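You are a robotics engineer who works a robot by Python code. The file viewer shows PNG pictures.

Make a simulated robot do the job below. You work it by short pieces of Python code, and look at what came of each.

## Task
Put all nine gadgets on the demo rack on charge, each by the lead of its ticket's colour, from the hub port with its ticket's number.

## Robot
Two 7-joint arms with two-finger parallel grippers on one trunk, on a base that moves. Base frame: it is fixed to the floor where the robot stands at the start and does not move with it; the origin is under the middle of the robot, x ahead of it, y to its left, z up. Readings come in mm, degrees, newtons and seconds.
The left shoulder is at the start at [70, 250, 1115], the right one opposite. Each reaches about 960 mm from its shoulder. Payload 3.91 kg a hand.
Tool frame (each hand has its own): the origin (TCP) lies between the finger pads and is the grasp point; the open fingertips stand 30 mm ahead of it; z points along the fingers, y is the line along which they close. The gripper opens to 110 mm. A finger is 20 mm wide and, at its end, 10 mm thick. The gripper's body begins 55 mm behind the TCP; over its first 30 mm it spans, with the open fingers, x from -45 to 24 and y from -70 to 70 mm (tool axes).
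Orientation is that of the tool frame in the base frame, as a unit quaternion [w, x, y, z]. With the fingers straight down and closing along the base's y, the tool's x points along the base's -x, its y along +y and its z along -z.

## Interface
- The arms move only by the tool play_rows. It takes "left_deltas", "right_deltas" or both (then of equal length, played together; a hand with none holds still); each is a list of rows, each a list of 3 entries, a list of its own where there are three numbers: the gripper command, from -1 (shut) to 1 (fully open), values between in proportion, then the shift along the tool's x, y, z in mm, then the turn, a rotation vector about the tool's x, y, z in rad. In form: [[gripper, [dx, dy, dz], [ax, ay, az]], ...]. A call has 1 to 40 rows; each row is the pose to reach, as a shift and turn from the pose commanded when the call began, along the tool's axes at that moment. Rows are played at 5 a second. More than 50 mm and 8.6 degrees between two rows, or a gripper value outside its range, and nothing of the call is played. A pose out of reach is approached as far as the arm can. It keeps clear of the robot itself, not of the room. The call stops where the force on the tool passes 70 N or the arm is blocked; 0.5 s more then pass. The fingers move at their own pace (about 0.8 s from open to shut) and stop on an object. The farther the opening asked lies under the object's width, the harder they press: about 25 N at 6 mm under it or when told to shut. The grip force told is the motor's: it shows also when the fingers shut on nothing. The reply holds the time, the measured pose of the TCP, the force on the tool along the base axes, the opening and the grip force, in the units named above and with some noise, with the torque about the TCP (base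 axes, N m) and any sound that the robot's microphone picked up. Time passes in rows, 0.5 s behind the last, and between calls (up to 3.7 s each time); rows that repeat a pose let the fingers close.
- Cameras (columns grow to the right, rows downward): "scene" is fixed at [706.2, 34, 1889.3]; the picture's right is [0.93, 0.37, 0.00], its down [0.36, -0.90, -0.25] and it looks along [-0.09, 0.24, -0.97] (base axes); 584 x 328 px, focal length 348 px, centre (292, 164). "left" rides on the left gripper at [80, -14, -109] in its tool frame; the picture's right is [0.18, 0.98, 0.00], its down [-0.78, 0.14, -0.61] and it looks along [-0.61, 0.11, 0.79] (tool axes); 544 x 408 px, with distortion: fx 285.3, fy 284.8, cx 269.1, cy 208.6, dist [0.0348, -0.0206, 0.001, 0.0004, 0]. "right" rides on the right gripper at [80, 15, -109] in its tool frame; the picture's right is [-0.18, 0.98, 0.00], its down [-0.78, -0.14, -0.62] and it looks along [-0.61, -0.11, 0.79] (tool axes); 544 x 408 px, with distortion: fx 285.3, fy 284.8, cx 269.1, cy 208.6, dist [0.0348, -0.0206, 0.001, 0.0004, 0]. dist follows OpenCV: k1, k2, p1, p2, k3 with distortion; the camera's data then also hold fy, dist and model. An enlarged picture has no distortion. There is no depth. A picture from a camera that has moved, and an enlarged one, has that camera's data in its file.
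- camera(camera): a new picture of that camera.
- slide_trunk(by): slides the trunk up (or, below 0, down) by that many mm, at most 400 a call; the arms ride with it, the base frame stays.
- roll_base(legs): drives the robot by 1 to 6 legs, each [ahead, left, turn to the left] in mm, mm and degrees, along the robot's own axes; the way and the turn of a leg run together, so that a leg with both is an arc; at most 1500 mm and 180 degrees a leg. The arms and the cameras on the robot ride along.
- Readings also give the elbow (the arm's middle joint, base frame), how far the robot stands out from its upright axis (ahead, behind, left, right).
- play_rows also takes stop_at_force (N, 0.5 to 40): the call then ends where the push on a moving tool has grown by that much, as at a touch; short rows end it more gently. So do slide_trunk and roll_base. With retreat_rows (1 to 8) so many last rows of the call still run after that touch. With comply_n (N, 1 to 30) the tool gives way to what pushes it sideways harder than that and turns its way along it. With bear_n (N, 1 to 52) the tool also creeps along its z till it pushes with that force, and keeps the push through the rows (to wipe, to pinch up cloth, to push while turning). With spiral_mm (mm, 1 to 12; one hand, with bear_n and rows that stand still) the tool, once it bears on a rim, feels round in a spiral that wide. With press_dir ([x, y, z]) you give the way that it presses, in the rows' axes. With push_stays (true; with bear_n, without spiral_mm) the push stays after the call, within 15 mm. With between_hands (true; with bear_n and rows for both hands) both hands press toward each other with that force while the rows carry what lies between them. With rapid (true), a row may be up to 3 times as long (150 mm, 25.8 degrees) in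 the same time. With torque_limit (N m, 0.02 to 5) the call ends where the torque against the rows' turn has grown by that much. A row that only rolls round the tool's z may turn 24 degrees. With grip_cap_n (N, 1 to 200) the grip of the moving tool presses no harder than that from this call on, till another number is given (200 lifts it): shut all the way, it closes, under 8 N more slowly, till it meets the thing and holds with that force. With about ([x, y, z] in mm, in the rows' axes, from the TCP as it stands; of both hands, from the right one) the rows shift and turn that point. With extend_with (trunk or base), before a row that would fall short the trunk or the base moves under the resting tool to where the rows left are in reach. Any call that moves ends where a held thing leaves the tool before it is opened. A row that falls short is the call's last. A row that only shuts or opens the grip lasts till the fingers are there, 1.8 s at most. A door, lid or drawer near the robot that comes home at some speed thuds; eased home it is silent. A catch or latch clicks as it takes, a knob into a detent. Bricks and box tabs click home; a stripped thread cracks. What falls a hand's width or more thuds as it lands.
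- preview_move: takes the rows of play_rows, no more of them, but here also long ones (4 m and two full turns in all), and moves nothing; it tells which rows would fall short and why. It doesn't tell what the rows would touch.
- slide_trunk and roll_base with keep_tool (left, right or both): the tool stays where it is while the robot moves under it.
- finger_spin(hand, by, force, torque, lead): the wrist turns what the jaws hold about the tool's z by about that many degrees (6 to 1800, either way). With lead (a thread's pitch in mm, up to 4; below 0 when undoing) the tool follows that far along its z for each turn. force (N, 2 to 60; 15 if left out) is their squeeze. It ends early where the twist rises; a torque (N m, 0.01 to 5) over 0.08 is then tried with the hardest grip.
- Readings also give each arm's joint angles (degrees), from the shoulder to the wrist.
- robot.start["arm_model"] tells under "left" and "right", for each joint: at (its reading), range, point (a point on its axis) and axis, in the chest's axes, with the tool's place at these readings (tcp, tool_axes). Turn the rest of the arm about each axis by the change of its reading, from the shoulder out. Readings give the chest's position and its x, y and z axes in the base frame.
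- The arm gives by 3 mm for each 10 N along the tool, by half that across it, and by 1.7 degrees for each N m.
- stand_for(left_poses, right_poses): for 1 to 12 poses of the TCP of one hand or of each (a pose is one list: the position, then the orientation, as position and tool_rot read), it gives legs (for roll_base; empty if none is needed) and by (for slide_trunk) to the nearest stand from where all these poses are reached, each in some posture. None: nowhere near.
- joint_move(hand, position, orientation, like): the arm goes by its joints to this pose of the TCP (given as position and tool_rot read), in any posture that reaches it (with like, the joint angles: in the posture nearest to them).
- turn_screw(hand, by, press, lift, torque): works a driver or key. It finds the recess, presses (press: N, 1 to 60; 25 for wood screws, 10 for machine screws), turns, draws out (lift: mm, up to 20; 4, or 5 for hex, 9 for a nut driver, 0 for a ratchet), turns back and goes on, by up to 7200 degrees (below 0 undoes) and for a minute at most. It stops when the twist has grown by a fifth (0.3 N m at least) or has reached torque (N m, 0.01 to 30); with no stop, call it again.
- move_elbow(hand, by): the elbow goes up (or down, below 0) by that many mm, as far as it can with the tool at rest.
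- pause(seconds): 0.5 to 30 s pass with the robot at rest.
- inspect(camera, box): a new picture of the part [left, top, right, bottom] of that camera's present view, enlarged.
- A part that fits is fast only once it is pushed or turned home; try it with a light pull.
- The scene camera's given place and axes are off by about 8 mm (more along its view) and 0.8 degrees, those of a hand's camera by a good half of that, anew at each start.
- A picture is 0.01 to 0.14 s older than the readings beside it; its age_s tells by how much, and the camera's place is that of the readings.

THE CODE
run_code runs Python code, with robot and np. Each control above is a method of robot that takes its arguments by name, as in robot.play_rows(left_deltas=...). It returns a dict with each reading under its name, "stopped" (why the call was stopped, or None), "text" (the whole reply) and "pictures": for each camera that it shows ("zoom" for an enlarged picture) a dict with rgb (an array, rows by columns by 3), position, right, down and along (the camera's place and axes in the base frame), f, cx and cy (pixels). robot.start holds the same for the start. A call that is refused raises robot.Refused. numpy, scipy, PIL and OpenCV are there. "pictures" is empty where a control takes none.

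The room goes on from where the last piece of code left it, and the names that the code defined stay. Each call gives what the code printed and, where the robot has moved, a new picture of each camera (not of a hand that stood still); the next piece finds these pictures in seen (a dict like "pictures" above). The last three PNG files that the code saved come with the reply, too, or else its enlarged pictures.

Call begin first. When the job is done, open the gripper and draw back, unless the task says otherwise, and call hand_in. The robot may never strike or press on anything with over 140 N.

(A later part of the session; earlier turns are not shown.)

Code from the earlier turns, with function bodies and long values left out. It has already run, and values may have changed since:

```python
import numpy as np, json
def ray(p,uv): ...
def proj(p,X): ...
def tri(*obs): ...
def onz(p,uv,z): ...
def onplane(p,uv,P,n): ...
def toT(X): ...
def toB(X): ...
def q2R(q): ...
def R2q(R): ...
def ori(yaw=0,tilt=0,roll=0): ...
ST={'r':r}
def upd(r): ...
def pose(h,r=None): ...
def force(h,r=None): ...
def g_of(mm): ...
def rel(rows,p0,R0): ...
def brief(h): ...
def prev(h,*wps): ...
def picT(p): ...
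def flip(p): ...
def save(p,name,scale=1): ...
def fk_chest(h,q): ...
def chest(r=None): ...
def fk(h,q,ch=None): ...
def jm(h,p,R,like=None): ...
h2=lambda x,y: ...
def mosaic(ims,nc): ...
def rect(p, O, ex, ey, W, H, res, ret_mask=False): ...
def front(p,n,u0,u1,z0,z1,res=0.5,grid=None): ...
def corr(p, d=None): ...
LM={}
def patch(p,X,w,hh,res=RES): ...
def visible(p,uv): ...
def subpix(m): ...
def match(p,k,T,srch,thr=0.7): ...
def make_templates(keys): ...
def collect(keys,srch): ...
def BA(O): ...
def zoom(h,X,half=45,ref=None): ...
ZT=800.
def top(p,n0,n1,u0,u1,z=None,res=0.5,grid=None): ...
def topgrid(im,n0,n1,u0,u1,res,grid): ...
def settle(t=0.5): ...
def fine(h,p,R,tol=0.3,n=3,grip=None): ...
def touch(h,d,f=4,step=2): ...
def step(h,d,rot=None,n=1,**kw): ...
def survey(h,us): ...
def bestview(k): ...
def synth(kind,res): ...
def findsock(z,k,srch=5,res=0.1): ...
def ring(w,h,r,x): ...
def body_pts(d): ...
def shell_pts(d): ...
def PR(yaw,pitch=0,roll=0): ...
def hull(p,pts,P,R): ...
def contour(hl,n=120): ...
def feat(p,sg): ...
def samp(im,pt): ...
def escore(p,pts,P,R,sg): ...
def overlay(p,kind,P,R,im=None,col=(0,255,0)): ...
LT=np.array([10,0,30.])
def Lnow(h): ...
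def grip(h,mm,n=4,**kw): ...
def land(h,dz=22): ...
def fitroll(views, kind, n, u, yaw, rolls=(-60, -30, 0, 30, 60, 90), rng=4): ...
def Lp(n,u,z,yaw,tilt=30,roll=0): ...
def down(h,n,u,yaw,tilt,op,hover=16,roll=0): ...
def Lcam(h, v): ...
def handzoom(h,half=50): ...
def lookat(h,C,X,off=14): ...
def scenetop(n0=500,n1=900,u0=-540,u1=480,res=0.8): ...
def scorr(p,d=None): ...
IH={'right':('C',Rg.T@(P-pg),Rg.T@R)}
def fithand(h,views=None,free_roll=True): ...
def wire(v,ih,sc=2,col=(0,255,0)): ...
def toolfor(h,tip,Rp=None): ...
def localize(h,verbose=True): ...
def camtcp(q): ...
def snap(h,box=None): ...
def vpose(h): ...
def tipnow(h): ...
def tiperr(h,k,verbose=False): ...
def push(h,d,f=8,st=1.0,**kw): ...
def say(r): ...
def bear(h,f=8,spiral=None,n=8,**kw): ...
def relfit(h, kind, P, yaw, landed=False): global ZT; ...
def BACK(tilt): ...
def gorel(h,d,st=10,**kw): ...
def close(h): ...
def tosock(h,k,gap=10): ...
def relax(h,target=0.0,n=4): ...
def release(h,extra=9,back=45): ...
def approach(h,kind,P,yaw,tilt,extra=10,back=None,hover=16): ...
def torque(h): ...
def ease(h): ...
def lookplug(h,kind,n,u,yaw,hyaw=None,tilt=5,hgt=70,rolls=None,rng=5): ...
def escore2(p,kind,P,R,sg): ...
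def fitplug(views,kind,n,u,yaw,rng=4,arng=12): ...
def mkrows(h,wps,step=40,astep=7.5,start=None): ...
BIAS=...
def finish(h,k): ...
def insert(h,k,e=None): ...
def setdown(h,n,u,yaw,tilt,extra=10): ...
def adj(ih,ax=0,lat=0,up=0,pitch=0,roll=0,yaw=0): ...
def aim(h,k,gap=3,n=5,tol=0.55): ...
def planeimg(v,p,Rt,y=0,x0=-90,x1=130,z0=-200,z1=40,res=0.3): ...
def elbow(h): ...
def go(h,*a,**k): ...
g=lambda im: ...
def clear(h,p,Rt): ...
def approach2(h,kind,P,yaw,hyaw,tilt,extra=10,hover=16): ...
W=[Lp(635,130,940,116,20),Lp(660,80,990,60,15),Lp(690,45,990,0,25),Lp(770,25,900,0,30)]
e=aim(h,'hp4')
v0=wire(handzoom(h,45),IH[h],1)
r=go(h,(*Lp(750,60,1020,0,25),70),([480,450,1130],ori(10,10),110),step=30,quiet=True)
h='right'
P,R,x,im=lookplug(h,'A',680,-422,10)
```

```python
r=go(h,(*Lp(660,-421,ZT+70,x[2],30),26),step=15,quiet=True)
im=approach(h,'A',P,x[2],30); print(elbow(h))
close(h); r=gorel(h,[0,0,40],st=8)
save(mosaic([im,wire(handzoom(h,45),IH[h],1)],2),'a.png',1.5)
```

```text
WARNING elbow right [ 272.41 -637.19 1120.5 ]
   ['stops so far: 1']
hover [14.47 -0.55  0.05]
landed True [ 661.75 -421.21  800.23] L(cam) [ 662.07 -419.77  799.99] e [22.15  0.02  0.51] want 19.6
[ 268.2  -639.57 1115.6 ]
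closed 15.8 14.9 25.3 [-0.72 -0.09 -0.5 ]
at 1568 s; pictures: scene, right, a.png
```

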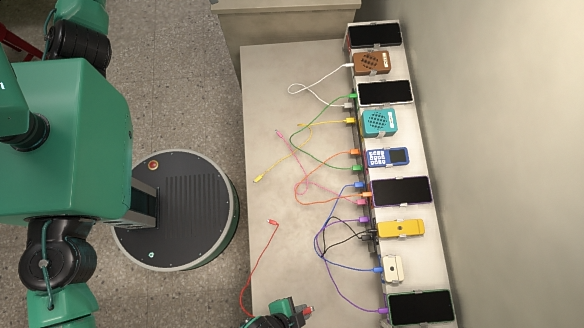

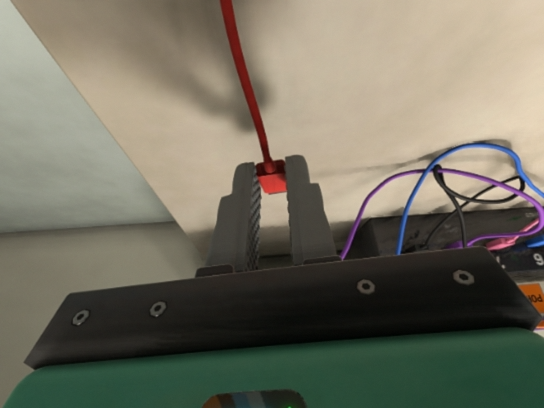

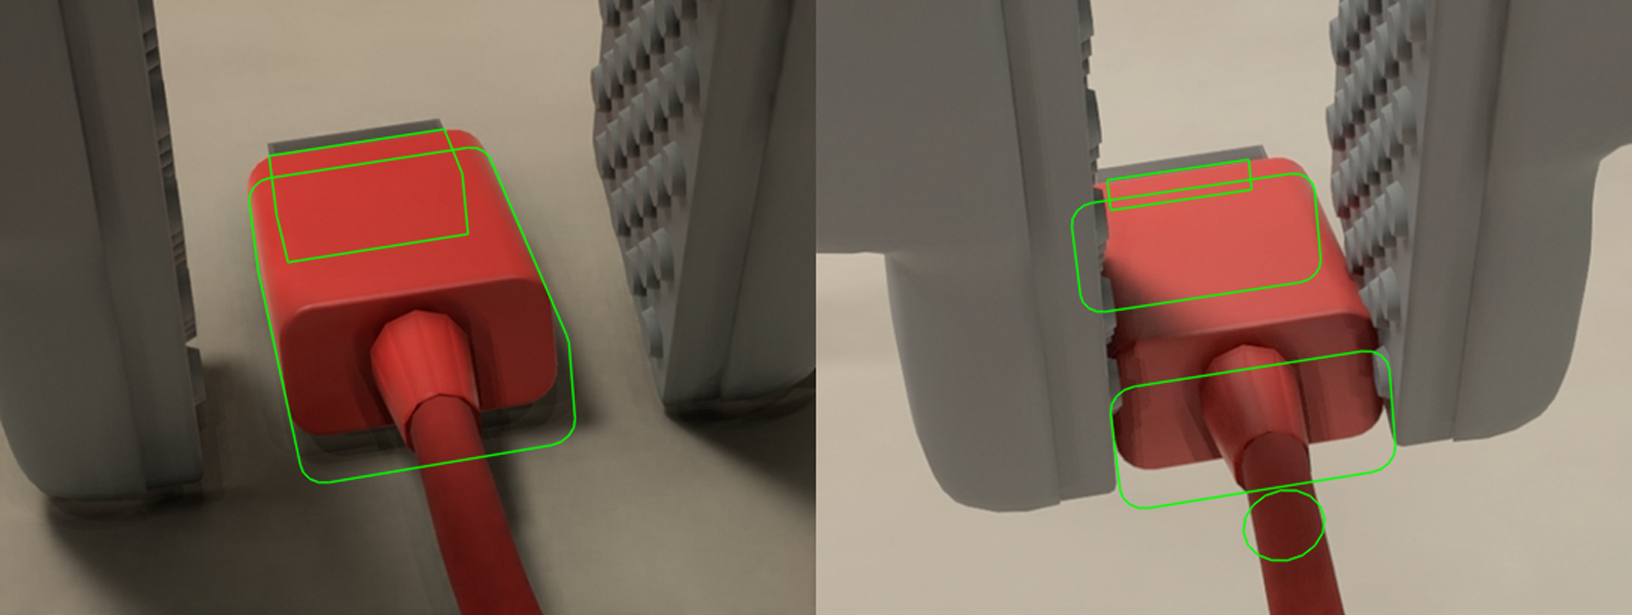

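```python
yR=x[2]; fR=PR(yR)[:,0]
p,Rt=Lp(664,-421,ZT+7,yR,30);go(h,(p,Rt),(p,Rt),step=10,quiet=True)
r=gorel(h,[0,0,-11],st=1.2,stop_at_force=3.5);print(bool(r['stopped']),Lnow(h))
grip(h,24,n=4)
step(h,fR*6+[0,0,3.0],n=3)
ims=[handzoom(h,45)['rgb']]
grip(h,0,n=7,grip_cap_n=3); print(ST['r']['right_opening'])
r=gorel(h,[0,0,-8],st=0.8,stop_at_force=8);print(bool(r['stopped']),Lnow(h),force(h))
grip(h,0,n=5,grip_cap_n=200); print(ST['r']['right_opening'],ST['r']['right_grip_force'])
r=gorel(h,[0,0,40],st=8)
t=ori(0,30).T@(np.array([19.6,0,4.0]))+LT; IH[h]=('A',t,ori(0,30).T)
ims.append(wire(handzoom(h,45),IH[h],1))
save(mosaic(ims,2),'a.png',1.5)
```

```text
WARNING elbow right [ 270.93 -636.79 1115.4 ]
True [ 664.88 -419.91  800.13]
15.7
True [ 669.08 -419.94  800.93] [-0.05  0.8   1.  ]
15.0 25.0
at 1581 s; pictures: scene, right, a.png
```

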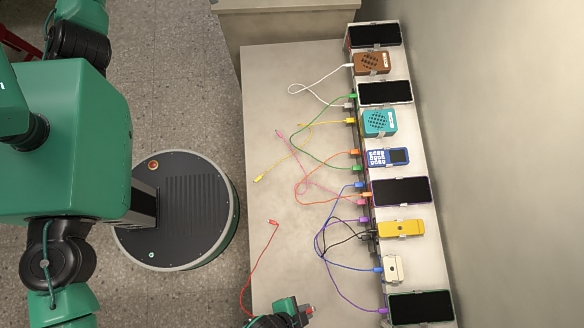

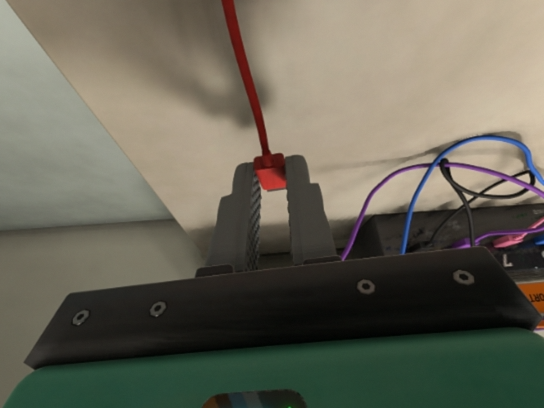

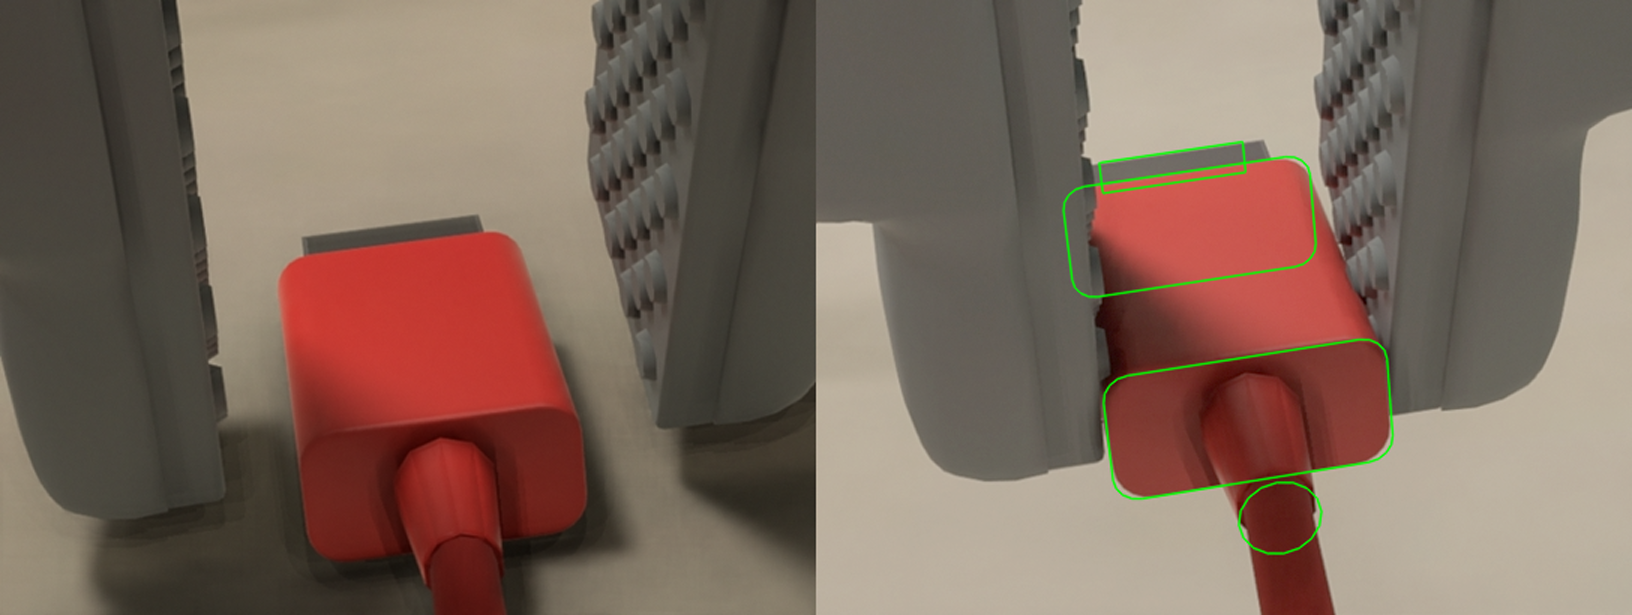

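```python
IH[h]=adj(IH[h],ax=0.3)
W=[Lp(630,-370,1000,5,25),Lp(620,-250,1200,0,22),Lp(630,-190,1355,0,25),Lp(630,50,1360,10,25),Lp(630,270,1360,25,28)]
W2=[Lp(632,265,1300,25,28),Lp(720,160,1220,15,28),Lp(750,90,1020,5,30),Lp(775,77,920,0,30)]
rr=prev(h,*W,*W2)
```

```text
right hand would fall short: row 8, 9 (row 8: the arm would meet the robot's body; short by 33.0 mm and 2.0 degrees; another posture of the arm reaches the last pose; with extend_with the robot looks for a place from which the rows are in reach)
at 1581 s; pictures: scene
```

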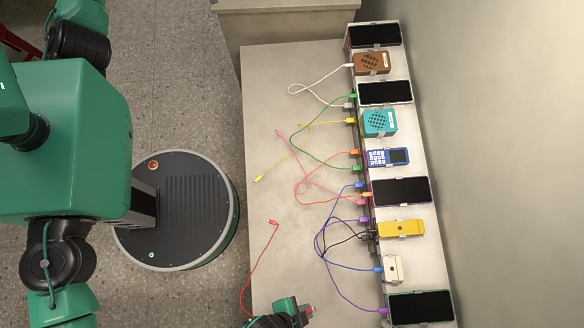

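```python
W=[Lp(630,-370,1000,5,25),Lp(620,-250,1200,0,22),Lp(630,-190,1355,0,25),Lp(630,50,1360,20,30),Lp(645,275,1360,45,42)]
W2=[Lp(647,270,1300,45,42),Lp(720,160,1220,20,32),Lp(750,90,1020,5,30),Lp(775,77,920,0,30)]
rr=prev(h,*W,*W2)
if 'every row' in rr['text']:
    r=go(h,*W,step=13,astep=3,quiet=True); settle(3); print(elbow(h))
    save(scenetop(),'b.png',1); save(snap('left'),'a.png',1.5)
```

```text
every row is in reach
[ 470.3  -165.43 1394.7 ]
at 1605 s; pictures: scene, right, b.png, a.png
```

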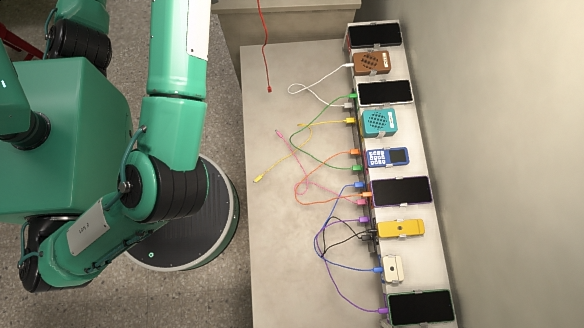

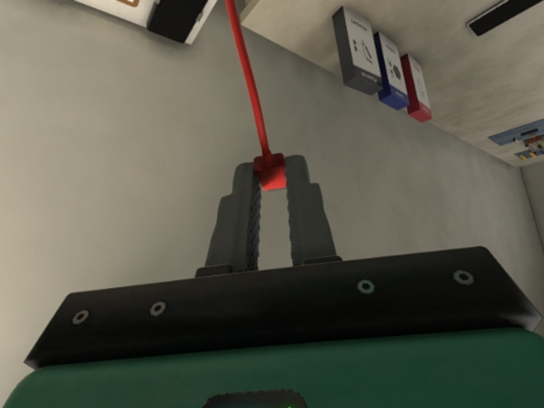

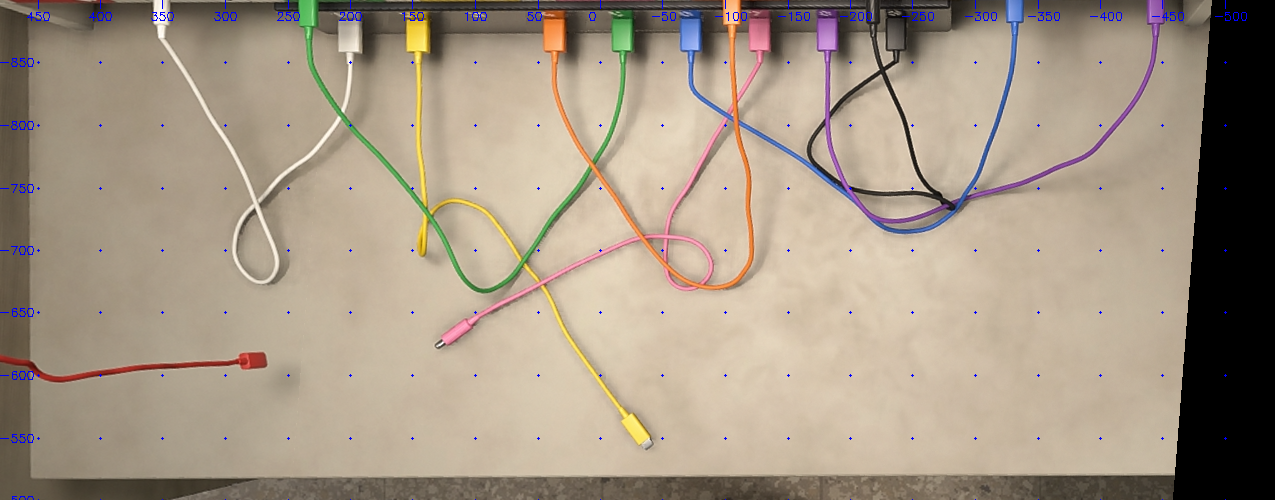

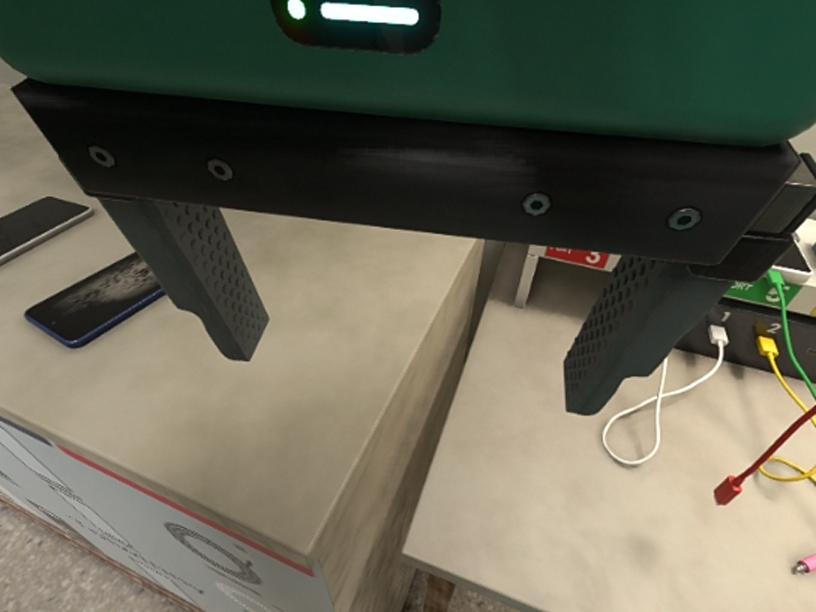

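```python
W2=[Lp(647,270,1296,45,42),Lp(690,130,1225,20,32),Lp(720,80,1020,5,30),Lp(775,77,920,0,30)]
r=go(h,*W2,step=13,astep=3,quiet=True,stop_at_force=2.5); print(r['stopped'],elbow(h))
save(mosaic([snap(h)['rgb'],snap('left',[340,230,544,408])['rgb']],2),'a.png',1.5); save(scenetop(),'b.png',1)
```

```text
None [ 563.33 -257.4  1239.6 ]
at 1628 s; pictures: scene, right, a.png, b.png
```

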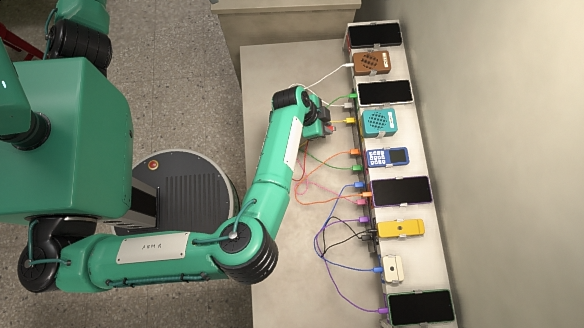

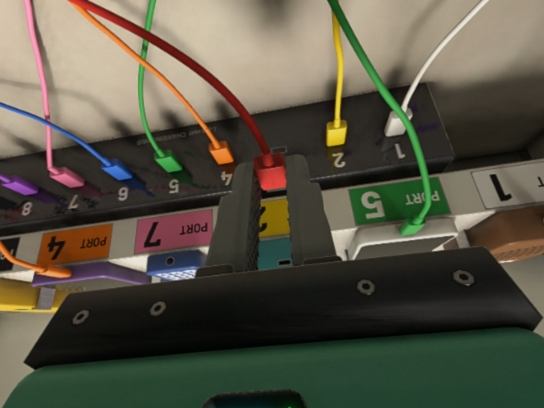

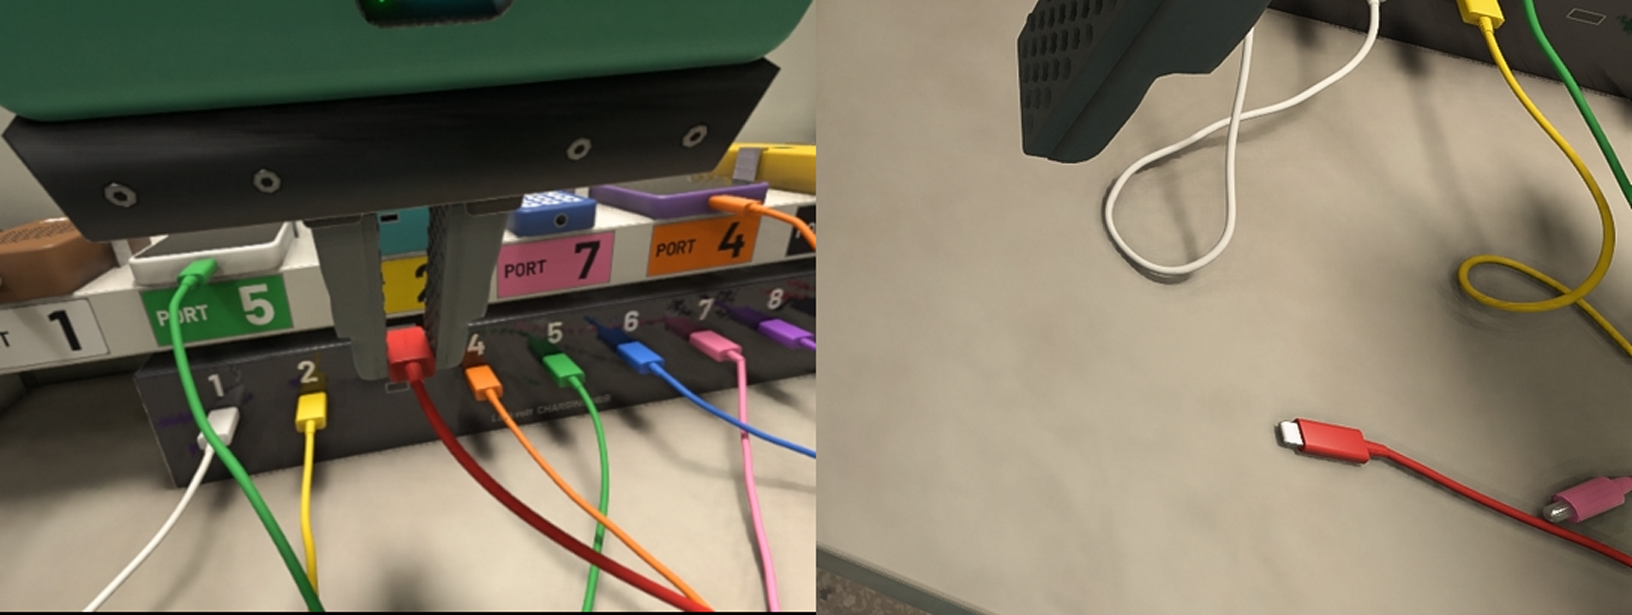

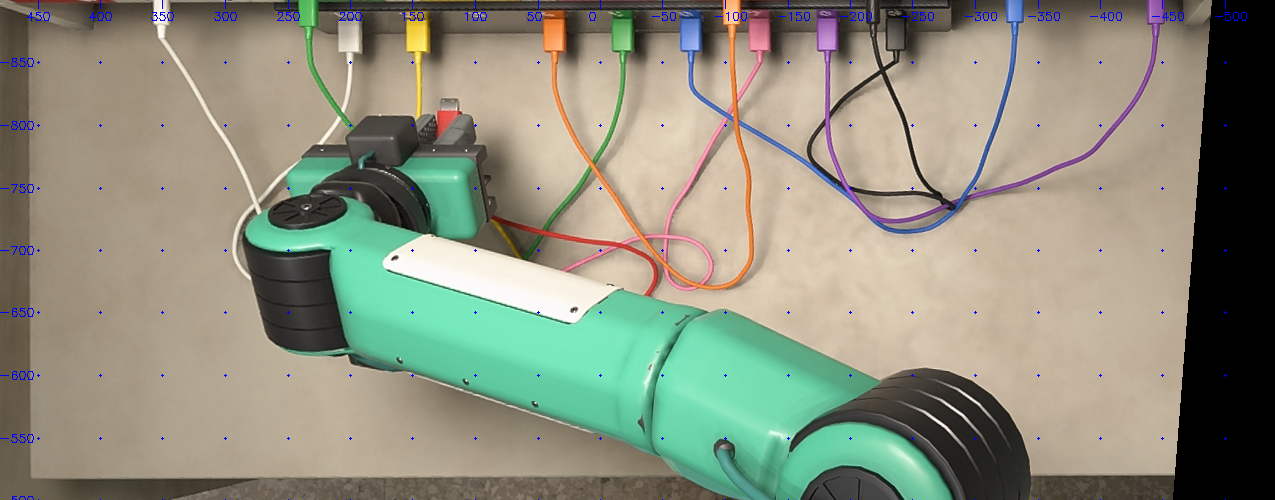

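```python
tosock(h,'hp3'); e=aim(h,'hp3')
v0=wire(handzoom(h,45),IH[h],1)
if np.abs(e[1:]).max()<1.1:
    im=finish(h,'hp3'); save(np.hstack([v0,im]),'a.png',1.0)
else: save(v0,'a.png',1.5)
```

```text
['stops so far: 1']
   ['stops so far: 1']
 aim err [-10.38   0.06   0.44]
 aim err [-2.62 -0.26 -0.04]
   ['stops so far: 1', "stopped in row 10 (right hand): the force on the tool changed by as much as was asked; the commanded pose now lies on the row's line, as far along as the tool got"]
  F [-0.18  0.09 -0.2 ] open 15.0
 after feed [2.34 0.52 0.06] [ 0.49 -1.03  0.1 ]
   ['heard: snap', 'stops so far: 1']
  F [-17.66  -2.93   1.3 ] open 15.0
 after press [9.18 0.25 0.  ] snap True
  eased [-9.34 -1.71  1.1 ]
   ['stops so far: 1']
DONE hp3
at 1642 s; pictures: scene, right, a.png
```

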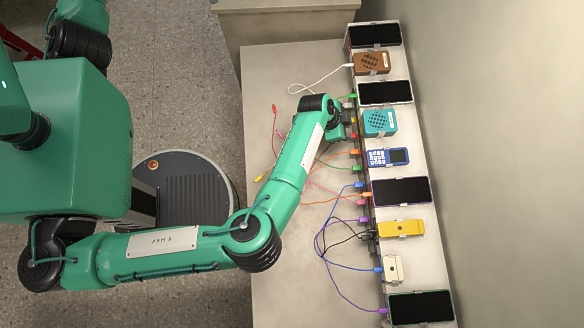

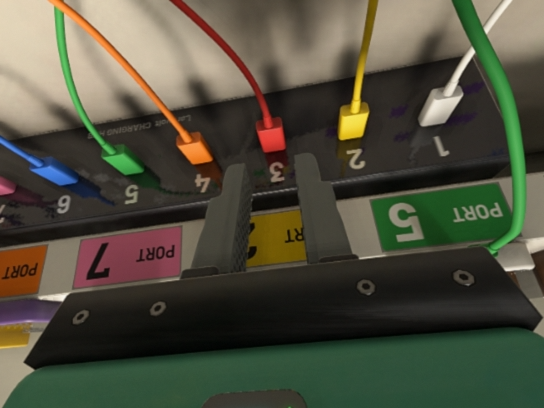

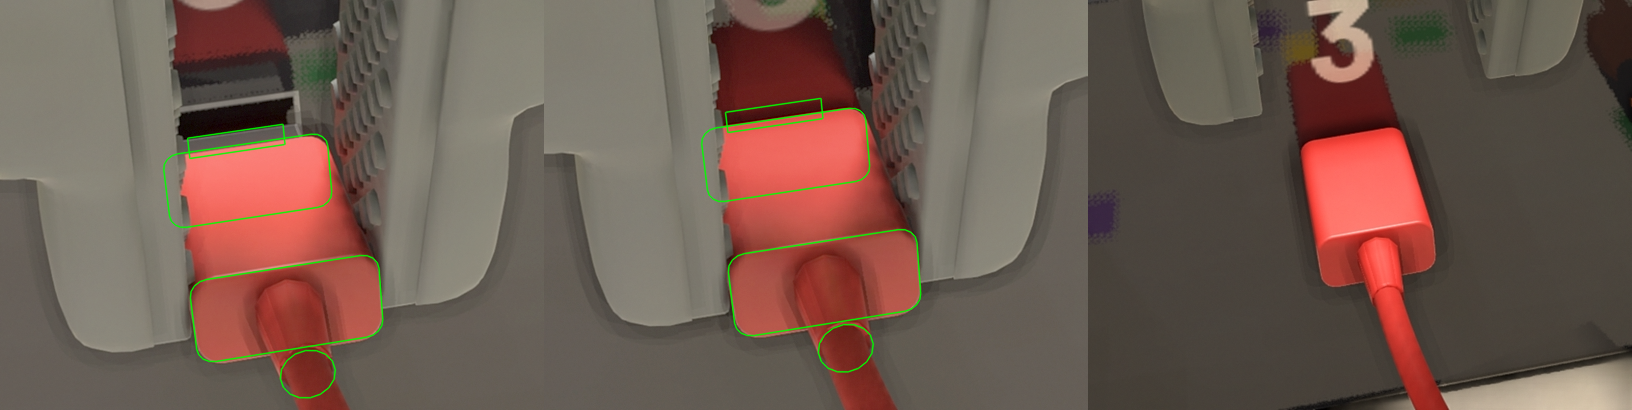

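```python
r=go(h,(*Lp(770,60,1020,0,25),70),step=12,quiet=True,stop_at_force=2.5); print(r['stopped'])
r=go(h,([500,-420,1080],ori(0,10),110),step=30,quiet=True)
r=upd(robot.move_elbow(hand='left',by=100)); print(elbow('left'))
save(scenetop(),'b.png',1)
```

```text
None
[ 125.07  644.17 1202.5 ]
at 1657 s; pictures: scene, right, left, b.png
```

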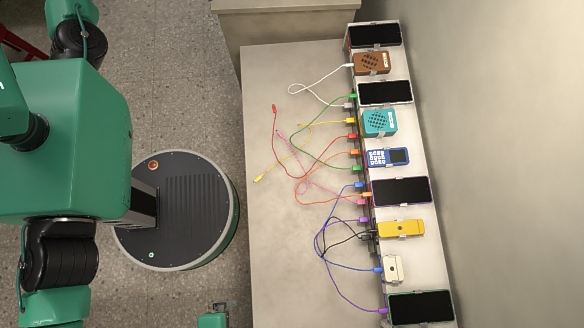

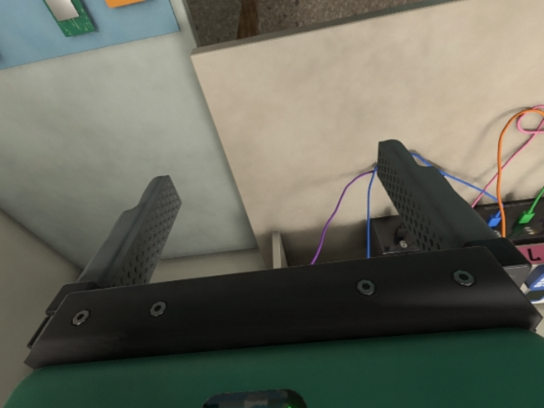

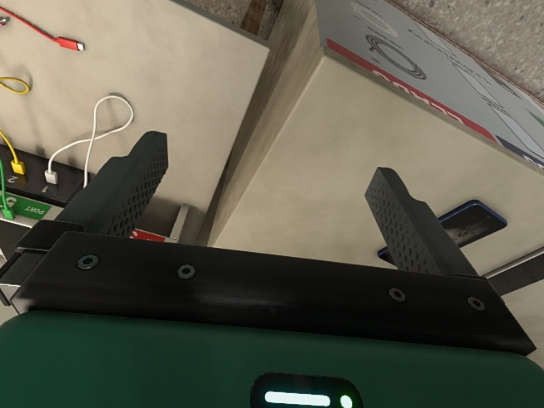

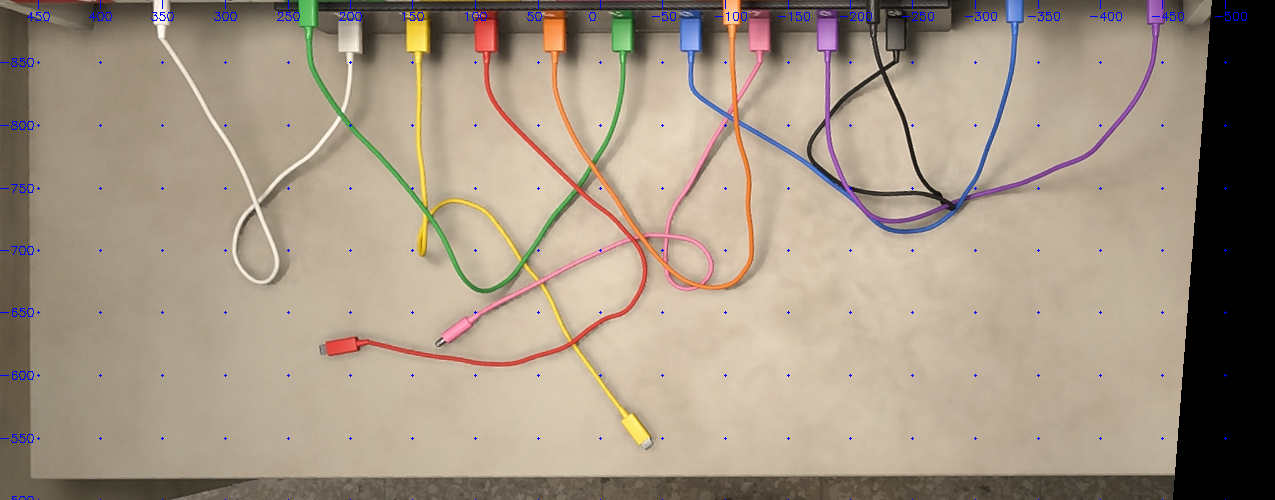

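```python
h='left'
r=go(h,(*Lp(590,280,1050,50,5),70),Lp(625,195,960,98,5),quiet=True)
P,R,x,im0=lookplug(h,'C',623,206,98,hgt=80); print(elbow(h))
r=go(h,(*Lp(626,190,ZT+70,x[2],15),22),step=15,quiet=True)
im=approach(h,'C',P,x[2],15)
save(mosaic([im0,im],2),'a.png',1.5)
```

```text
['stops so far: 1']
fit [623.21 208.29  99.83]
[ 474.41  465.19 1292.  ]
   ['left hand out of reach, approached as far as the arm can: row 2 (row 2: joint 1, 2 at its end (1 is at the shoulder); short by 7.0 mm and 4.0 degrees)', 'stops so far: 1']
left t 1661.6 p [623.82 193.14 905.5 ] z [-0.03  0.18 -0.98] y [-0.99 -0.16 -0.  ] F [ 0.18 -0.09  0.  ] open 22.6 gf 0.2 elb [ 486.  459. 1267.] stop None
Traceback (most recent call last):
  File "code217", line 4, in <module>
    r=go(h,(*Lp(626,190,ZT+70,x[2],15),22),step=15,quiet=True)
  File "code158", line 7, in go
    say(r);brief(h);raise RuntimeError('move fell short')
                    ^^^^^^^^^^^^^^^^^^^^^^^^^^^^^^^^^^^^^
RuntimeError: move fell short
at 1662 s; pictures: scene, left, 2613_zoom.png
```

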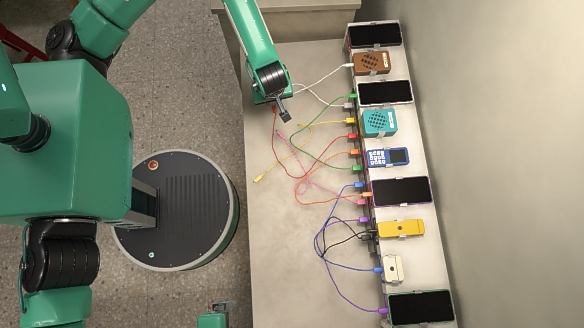

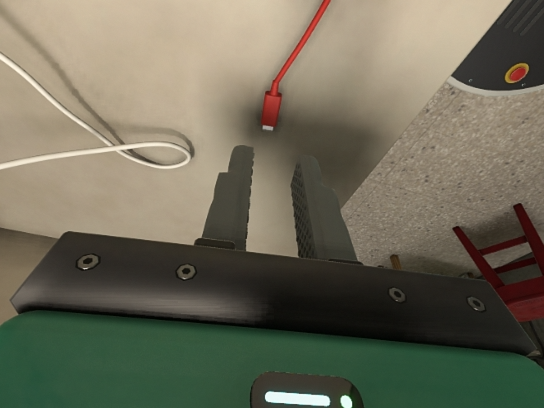

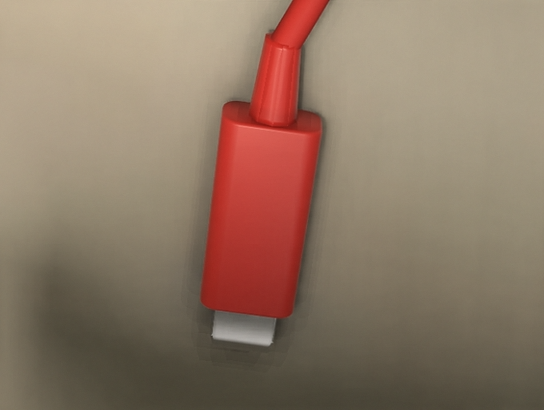

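```python
print(ST['r']['left_joint angles'], [ (j['range']) for j in robot.start['arm_model']['left']['joints']] if 'joints' in robot.start['arm_model']['left'] else '')
r=upd(robot.move_elbow(hand='left',by=-45)); say(r); print(r['left_joint angles'],elbow(h))
prev(h,Lp(626,190,ZT+70,100,15),Lp(625,198,ZT,100,15))
```

```text
[-65.8, 146.6, 52.4, 111.8, -81.0, 71.5, -11.2] 
   ['left hand out of reach, approached as far as the arm can: row 1', 'stops so far: 1']
[-65.8, 146.6, 52.4, 111.8, -81.0, 71.5, -11.2] [ 485.96  458.54 1266.7 ]
left hand would fall short: row 1, 2 (row 1: joint 1, 2 at its end (1 is at the shoulder); short by 5.0 mm and 4.0 degrees; another posture of the arm reaches the last pose; with extend_with the robot looks for a place from which the rows are in reach)
at 1662 s; pictures: scene
```

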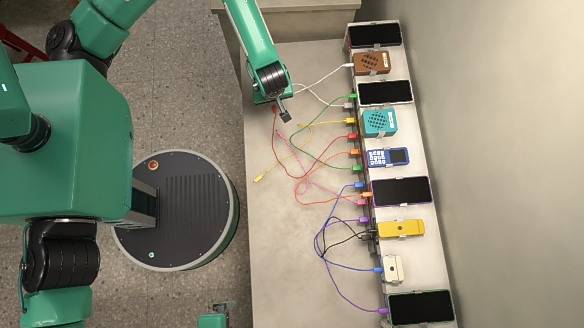

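```python
r=go(h,(*Lp(625,195,960,98,5),70),Lp(590,280,1050,50,5),([480,450,1130],ori(10,10),70),quiet=True); print(r['left_joint angles'],elbow(h))
am=robot.start['arm_model']['left']; print(type(am), am if len(str(am))<1500 else str(am)[:1500])
```

```text
[-28.5, 90.4, 61.4, 126.3, -76.7, 109.5, -131.7] [ 191.96  651.72 1151.6 ]
<class 'dict'> {'at': [-8.0, 124.08, 24.72, 104.56, 126.27, -93.91, 25.91], 'range': [[-66.0, 170.0], [-23.0, 147.0], [-147.0, 147.0], [2.0, 144.0], [-164.0, 164.0], [-115.0, 115.0], [-172.0, 172.0]], 'point': [[66.5, 172.9, 0.8], [66.5, 248.5, 0.9], [75.6, 347.8, 67.6], [115.9, 574.8, 227.8], [228.4, 538.1, 248.2], [454.2, 428.6, 266.4], [454.5, 428.7, 211.4]], 'axis': [[0.0, -1.0, -0.0014], [0.9907, 0.0002, -0.136], [-0.0762, -0.8275, -0.5563], [0.312, 0.5101, -0.8015], [-0.8974, 0.4352, -0.0724], [-0.4361, -0.8999, -0.0044], [-0.0057, -0.0021, 1.0]], 'slides': [False, False, False, False, False, False, False], 'tcp': [455.3, 429.0, 76.4], 'tool_axes': [[-1.0, -0.001, -0.0057], [-0.001, 1.0, 0.0021], [0.0057, 0.0021, -1.0]]}
at 1666 s; pictures: scene, left
```

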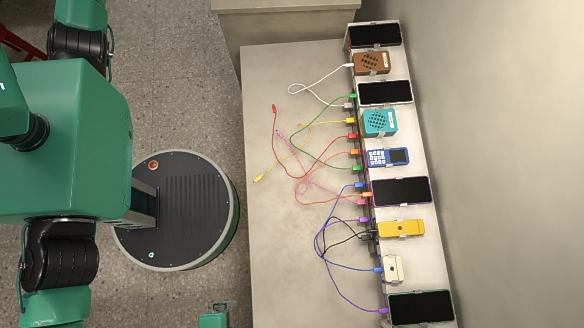

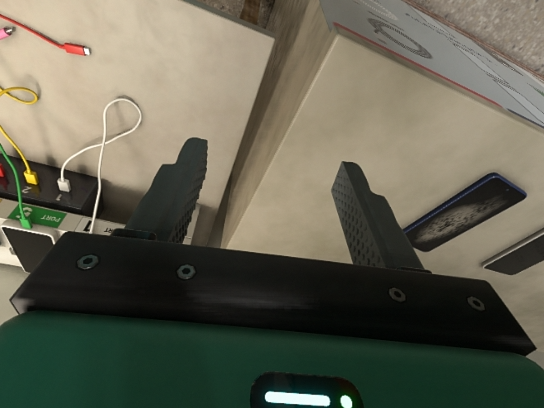

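```python
q0=np.array(ST['r']['left_joint angles']); q1=np.array([140,80,-107,122,-76.7,105,-131.7])
for s in np.linspace(0,1,7):
    o=fk('left',q0+(q1-q0)*s); print(round(s,2),[np.round(a,0) if np.ndim(a)==1 else None for a in (o if isinstance(o,tuple) else [o])])
```

```text
0.0 [array([ 479.,  451., 1135.]), None, None]
0.17 [array([ 483.,  453., 1131.]), None, None]
0.33 [array([ 492.,  446., 1128.]), None, None]
0.5 [array([ 504.,  433., 1130.]), None, None]
0.67 [array([ 516.,  420., 1138.]), None, None]
0.83 [array([ 524.,  413., 1153.]), None, None]
1.0 [array([ 524.,  421., 1170.]), None, None]
at 1666 s; pictures: none, as the robot has not moved
```

```python
for s in np.linspace(0,1,7):
    o=fk('left',q0+(q1-q0)*s); print(np.round(o[2][3]),end=' ')
print()
r=jm('left',np.array([524,421,1165.]),ori(10,10),like=q1); say(r); print(elbow(h))
```

```text
[ 188.  649. 1155.] [ 186.  649. 1143.] [ 196.  649. 1134.] [ 214.  647. 1134.] [ 232.  645. 1148.] [ 240.  642. 1174.] [ 231.  640. 1206.] 
left t 1673.0 p [ 525.18  421.34 1165.3 ] z [ 0.17  0.03 -0.98] y [-0.17  0.98 -0.  ] F [-0.13 -0.27  0.1 ] open 69.7 gf 0.1 elb [ 239.  641. 1199.] stop None
[134.3, 79.7, -101.3, 120.4, -74.0, 107.2, -128.2]
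   ['stops so far: 1']
[ 238.98  640.91 1199.3 ]
at 1673 s; pictures: scene, left
```

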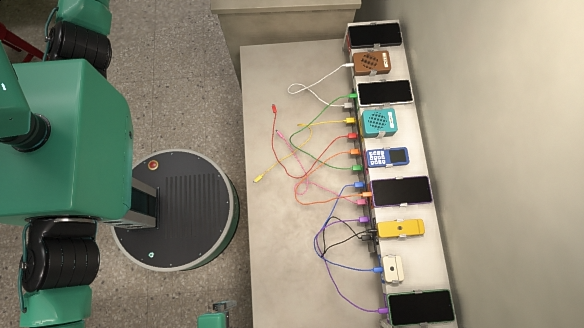

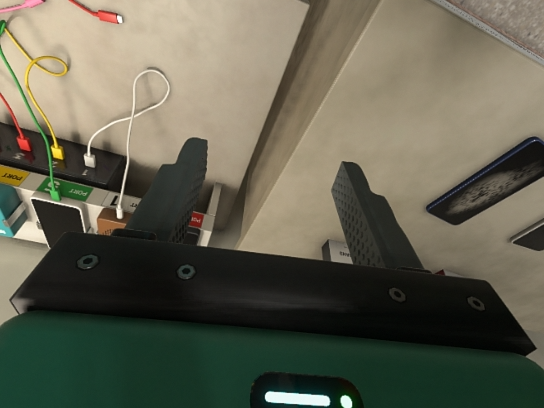

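```python
r=go(h,(*Lp(590,280,1050,50,5),70),Lp(625,195,960,98,5),quiet=True); print(r['left_joint angles'],elbow(h))
P,R,x,im0=lookplug(h,'C',623,207,99,hgt=80)
r=go(h,(*Lp(626,190,ZT+70,x[2],15),22),step=15,quiet=True)
im=approach(h,'C',P,x[2],15)
save(mosaic([im0,im],2),'a.png',1.5)
```

```text
[114.8, 42.2, -114.8, 113.4, -77.5, 81.4, -16.5] [ 452.86  504.88 1262.4 ]
   ['stops so far: 1']
fit [623.37 209.55  99.9 ]
   ['stops so far: 1']
hover [19.6  -1.74  0.08]
landed True [628.7  197.89 799.43] L(cam) [627.44 198.98 799.02] e [22.31  1.57  0.17] want 21.6
at 1683 s; pictures: scene, left, a.png
```

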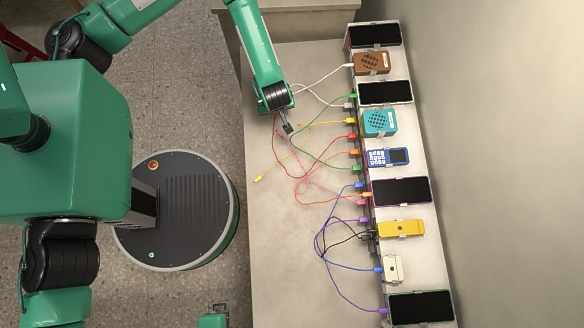

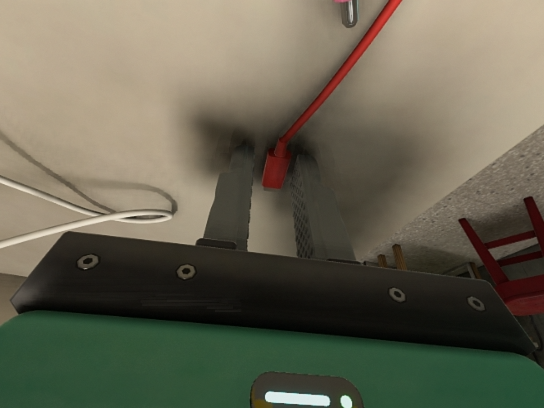

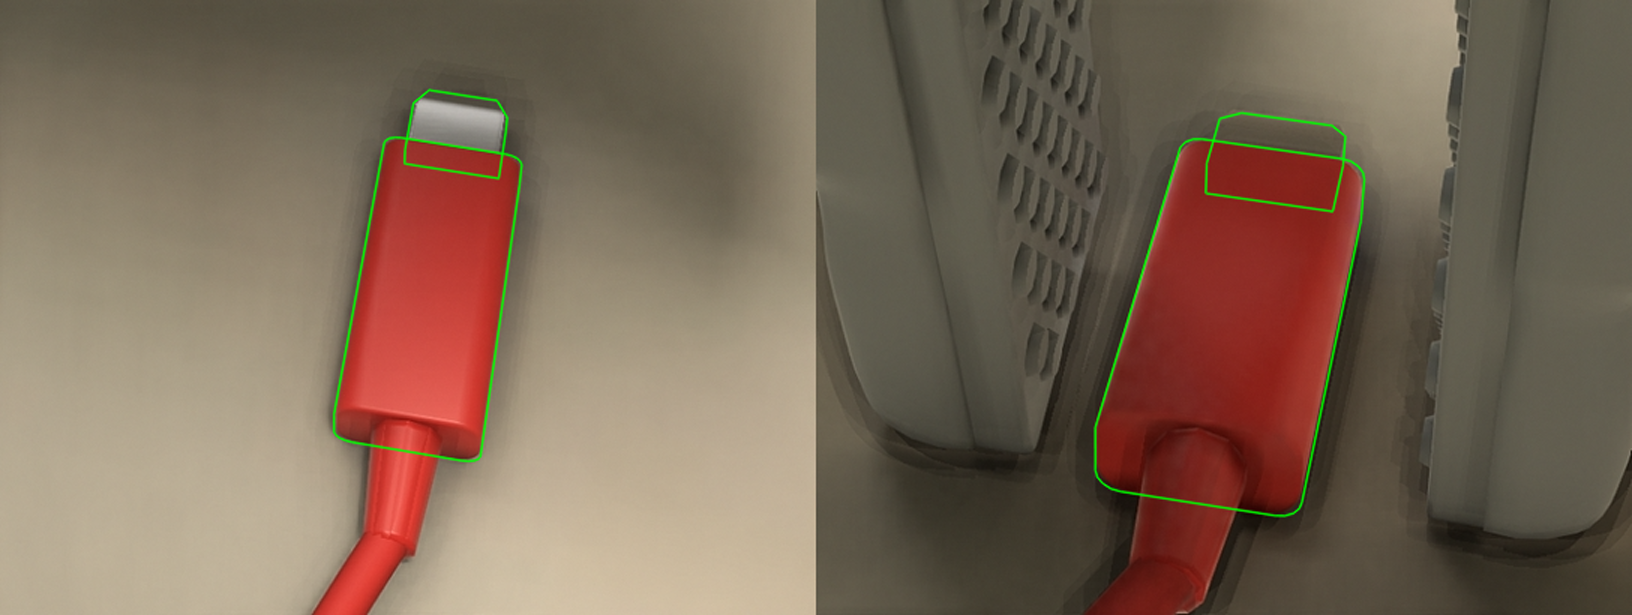

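```python
close(h); r=gorel(h,[0,0,35],st=7)
v=wire(handzoom(h,45),IH[h],1)
W=[Lp(630,150,950,85,15),Lp(650,150,1130,40,15),Lp(690,220,1150,10,15)]
prev(h,*W)
r=go(h,*W,step=15,quiet=True,stop_at_force=2.0); print(r['stopped'],elbow(h),force(h))
save(mosaic([v,snap(h)['rgb'],snap('right')['rgb']],3),'a.png',1.0); save(scenetop(),'b.png',1)
```

```text
closed 11.5 10.9 25.4 [ 0.58 -0.18  1.5 ]
every row is in reach
None [ 432.55  510.76 1302.7 ] [0.22 0.89 0.2 ]
at 1704 s; pictures: scene, left, a.png, b.png
```

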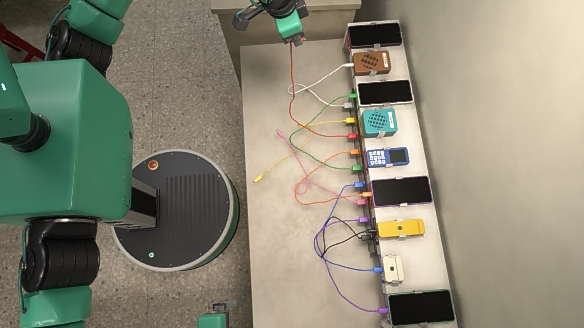

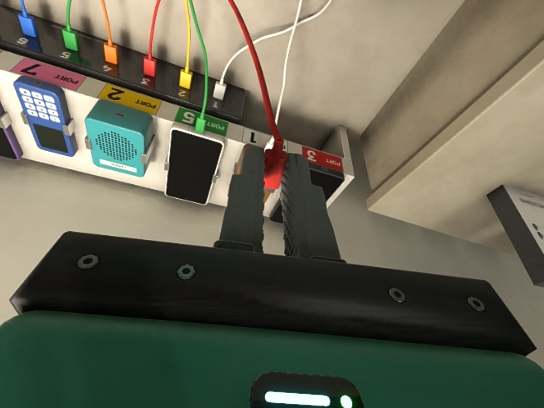

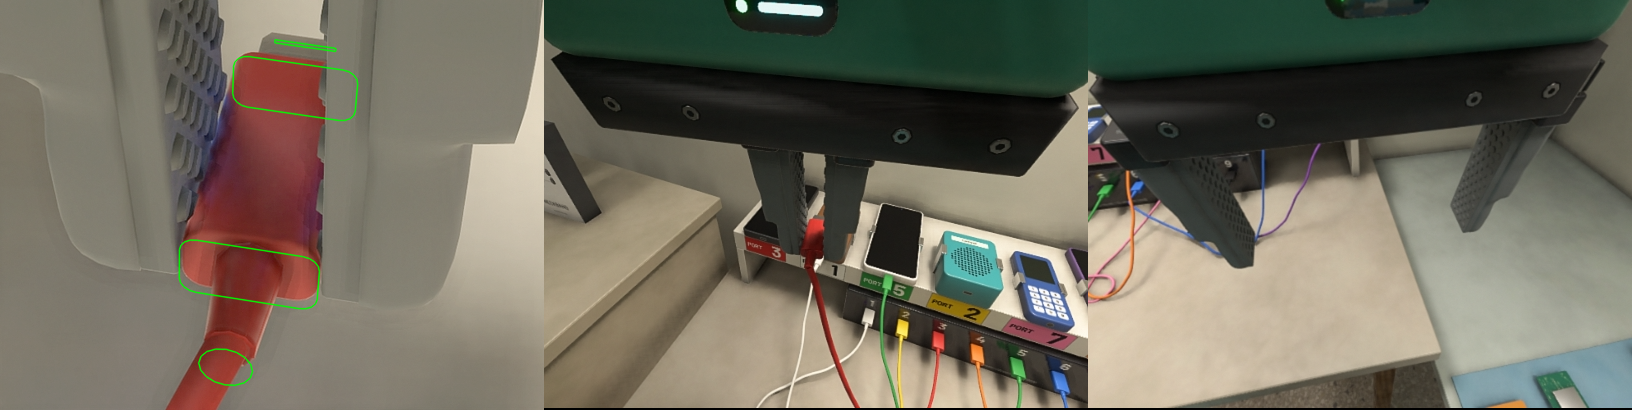

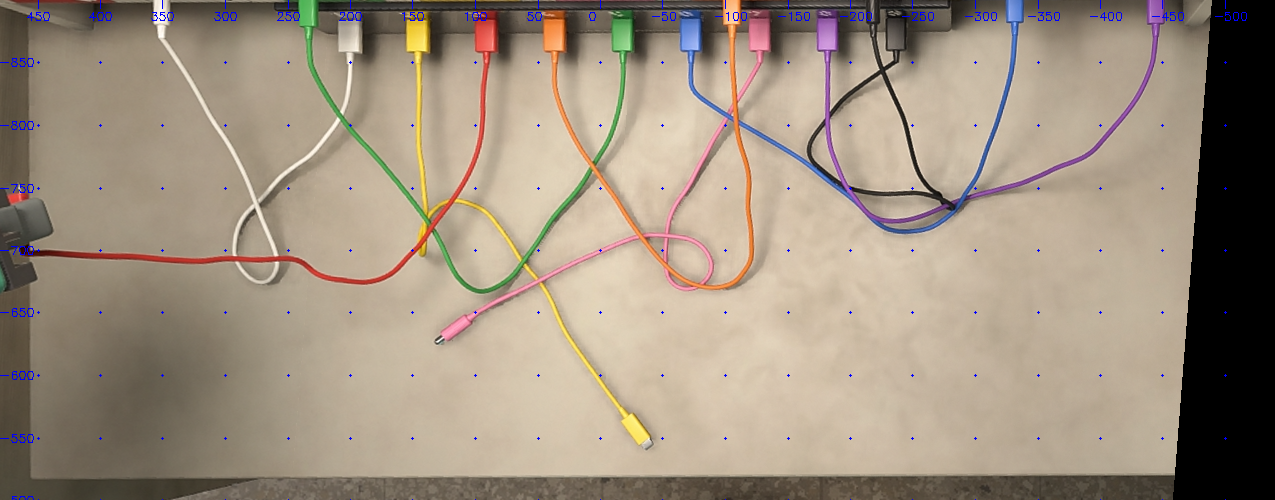

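```python
W=[Lp(760,330,1075,3,15),Lp(800,365,990,0,15)]
prev(h,*W,toolfor(h,LM['sred']+[7,0,0]))
r=go(h,*W,step=12,quiet=True,stop_at_force=2.0); print(r['stopped'],elbow(h),force(h),r['left_joint angles'])
v=handzoom(h,45)
ih=adj(IH[h],ax=0.3,up=0.6,pitch=-1)
save(mosaic([wire(v,IH[h],1),wire(v,ih,1)],2),'a.png',1.5); save(scenetop(500,900,0,480,0.6),'b.png',1)
```

```text
every row is in reach
None [ 428.25  551.9  1209.9 ] [ 0.36 -0.18  0.1 ] [106.4, 51.1, -104.6, 85.7, -88.1, 76.6, -146.0]
at 1714 s; pictures: scene, left, a.png, b.png
```

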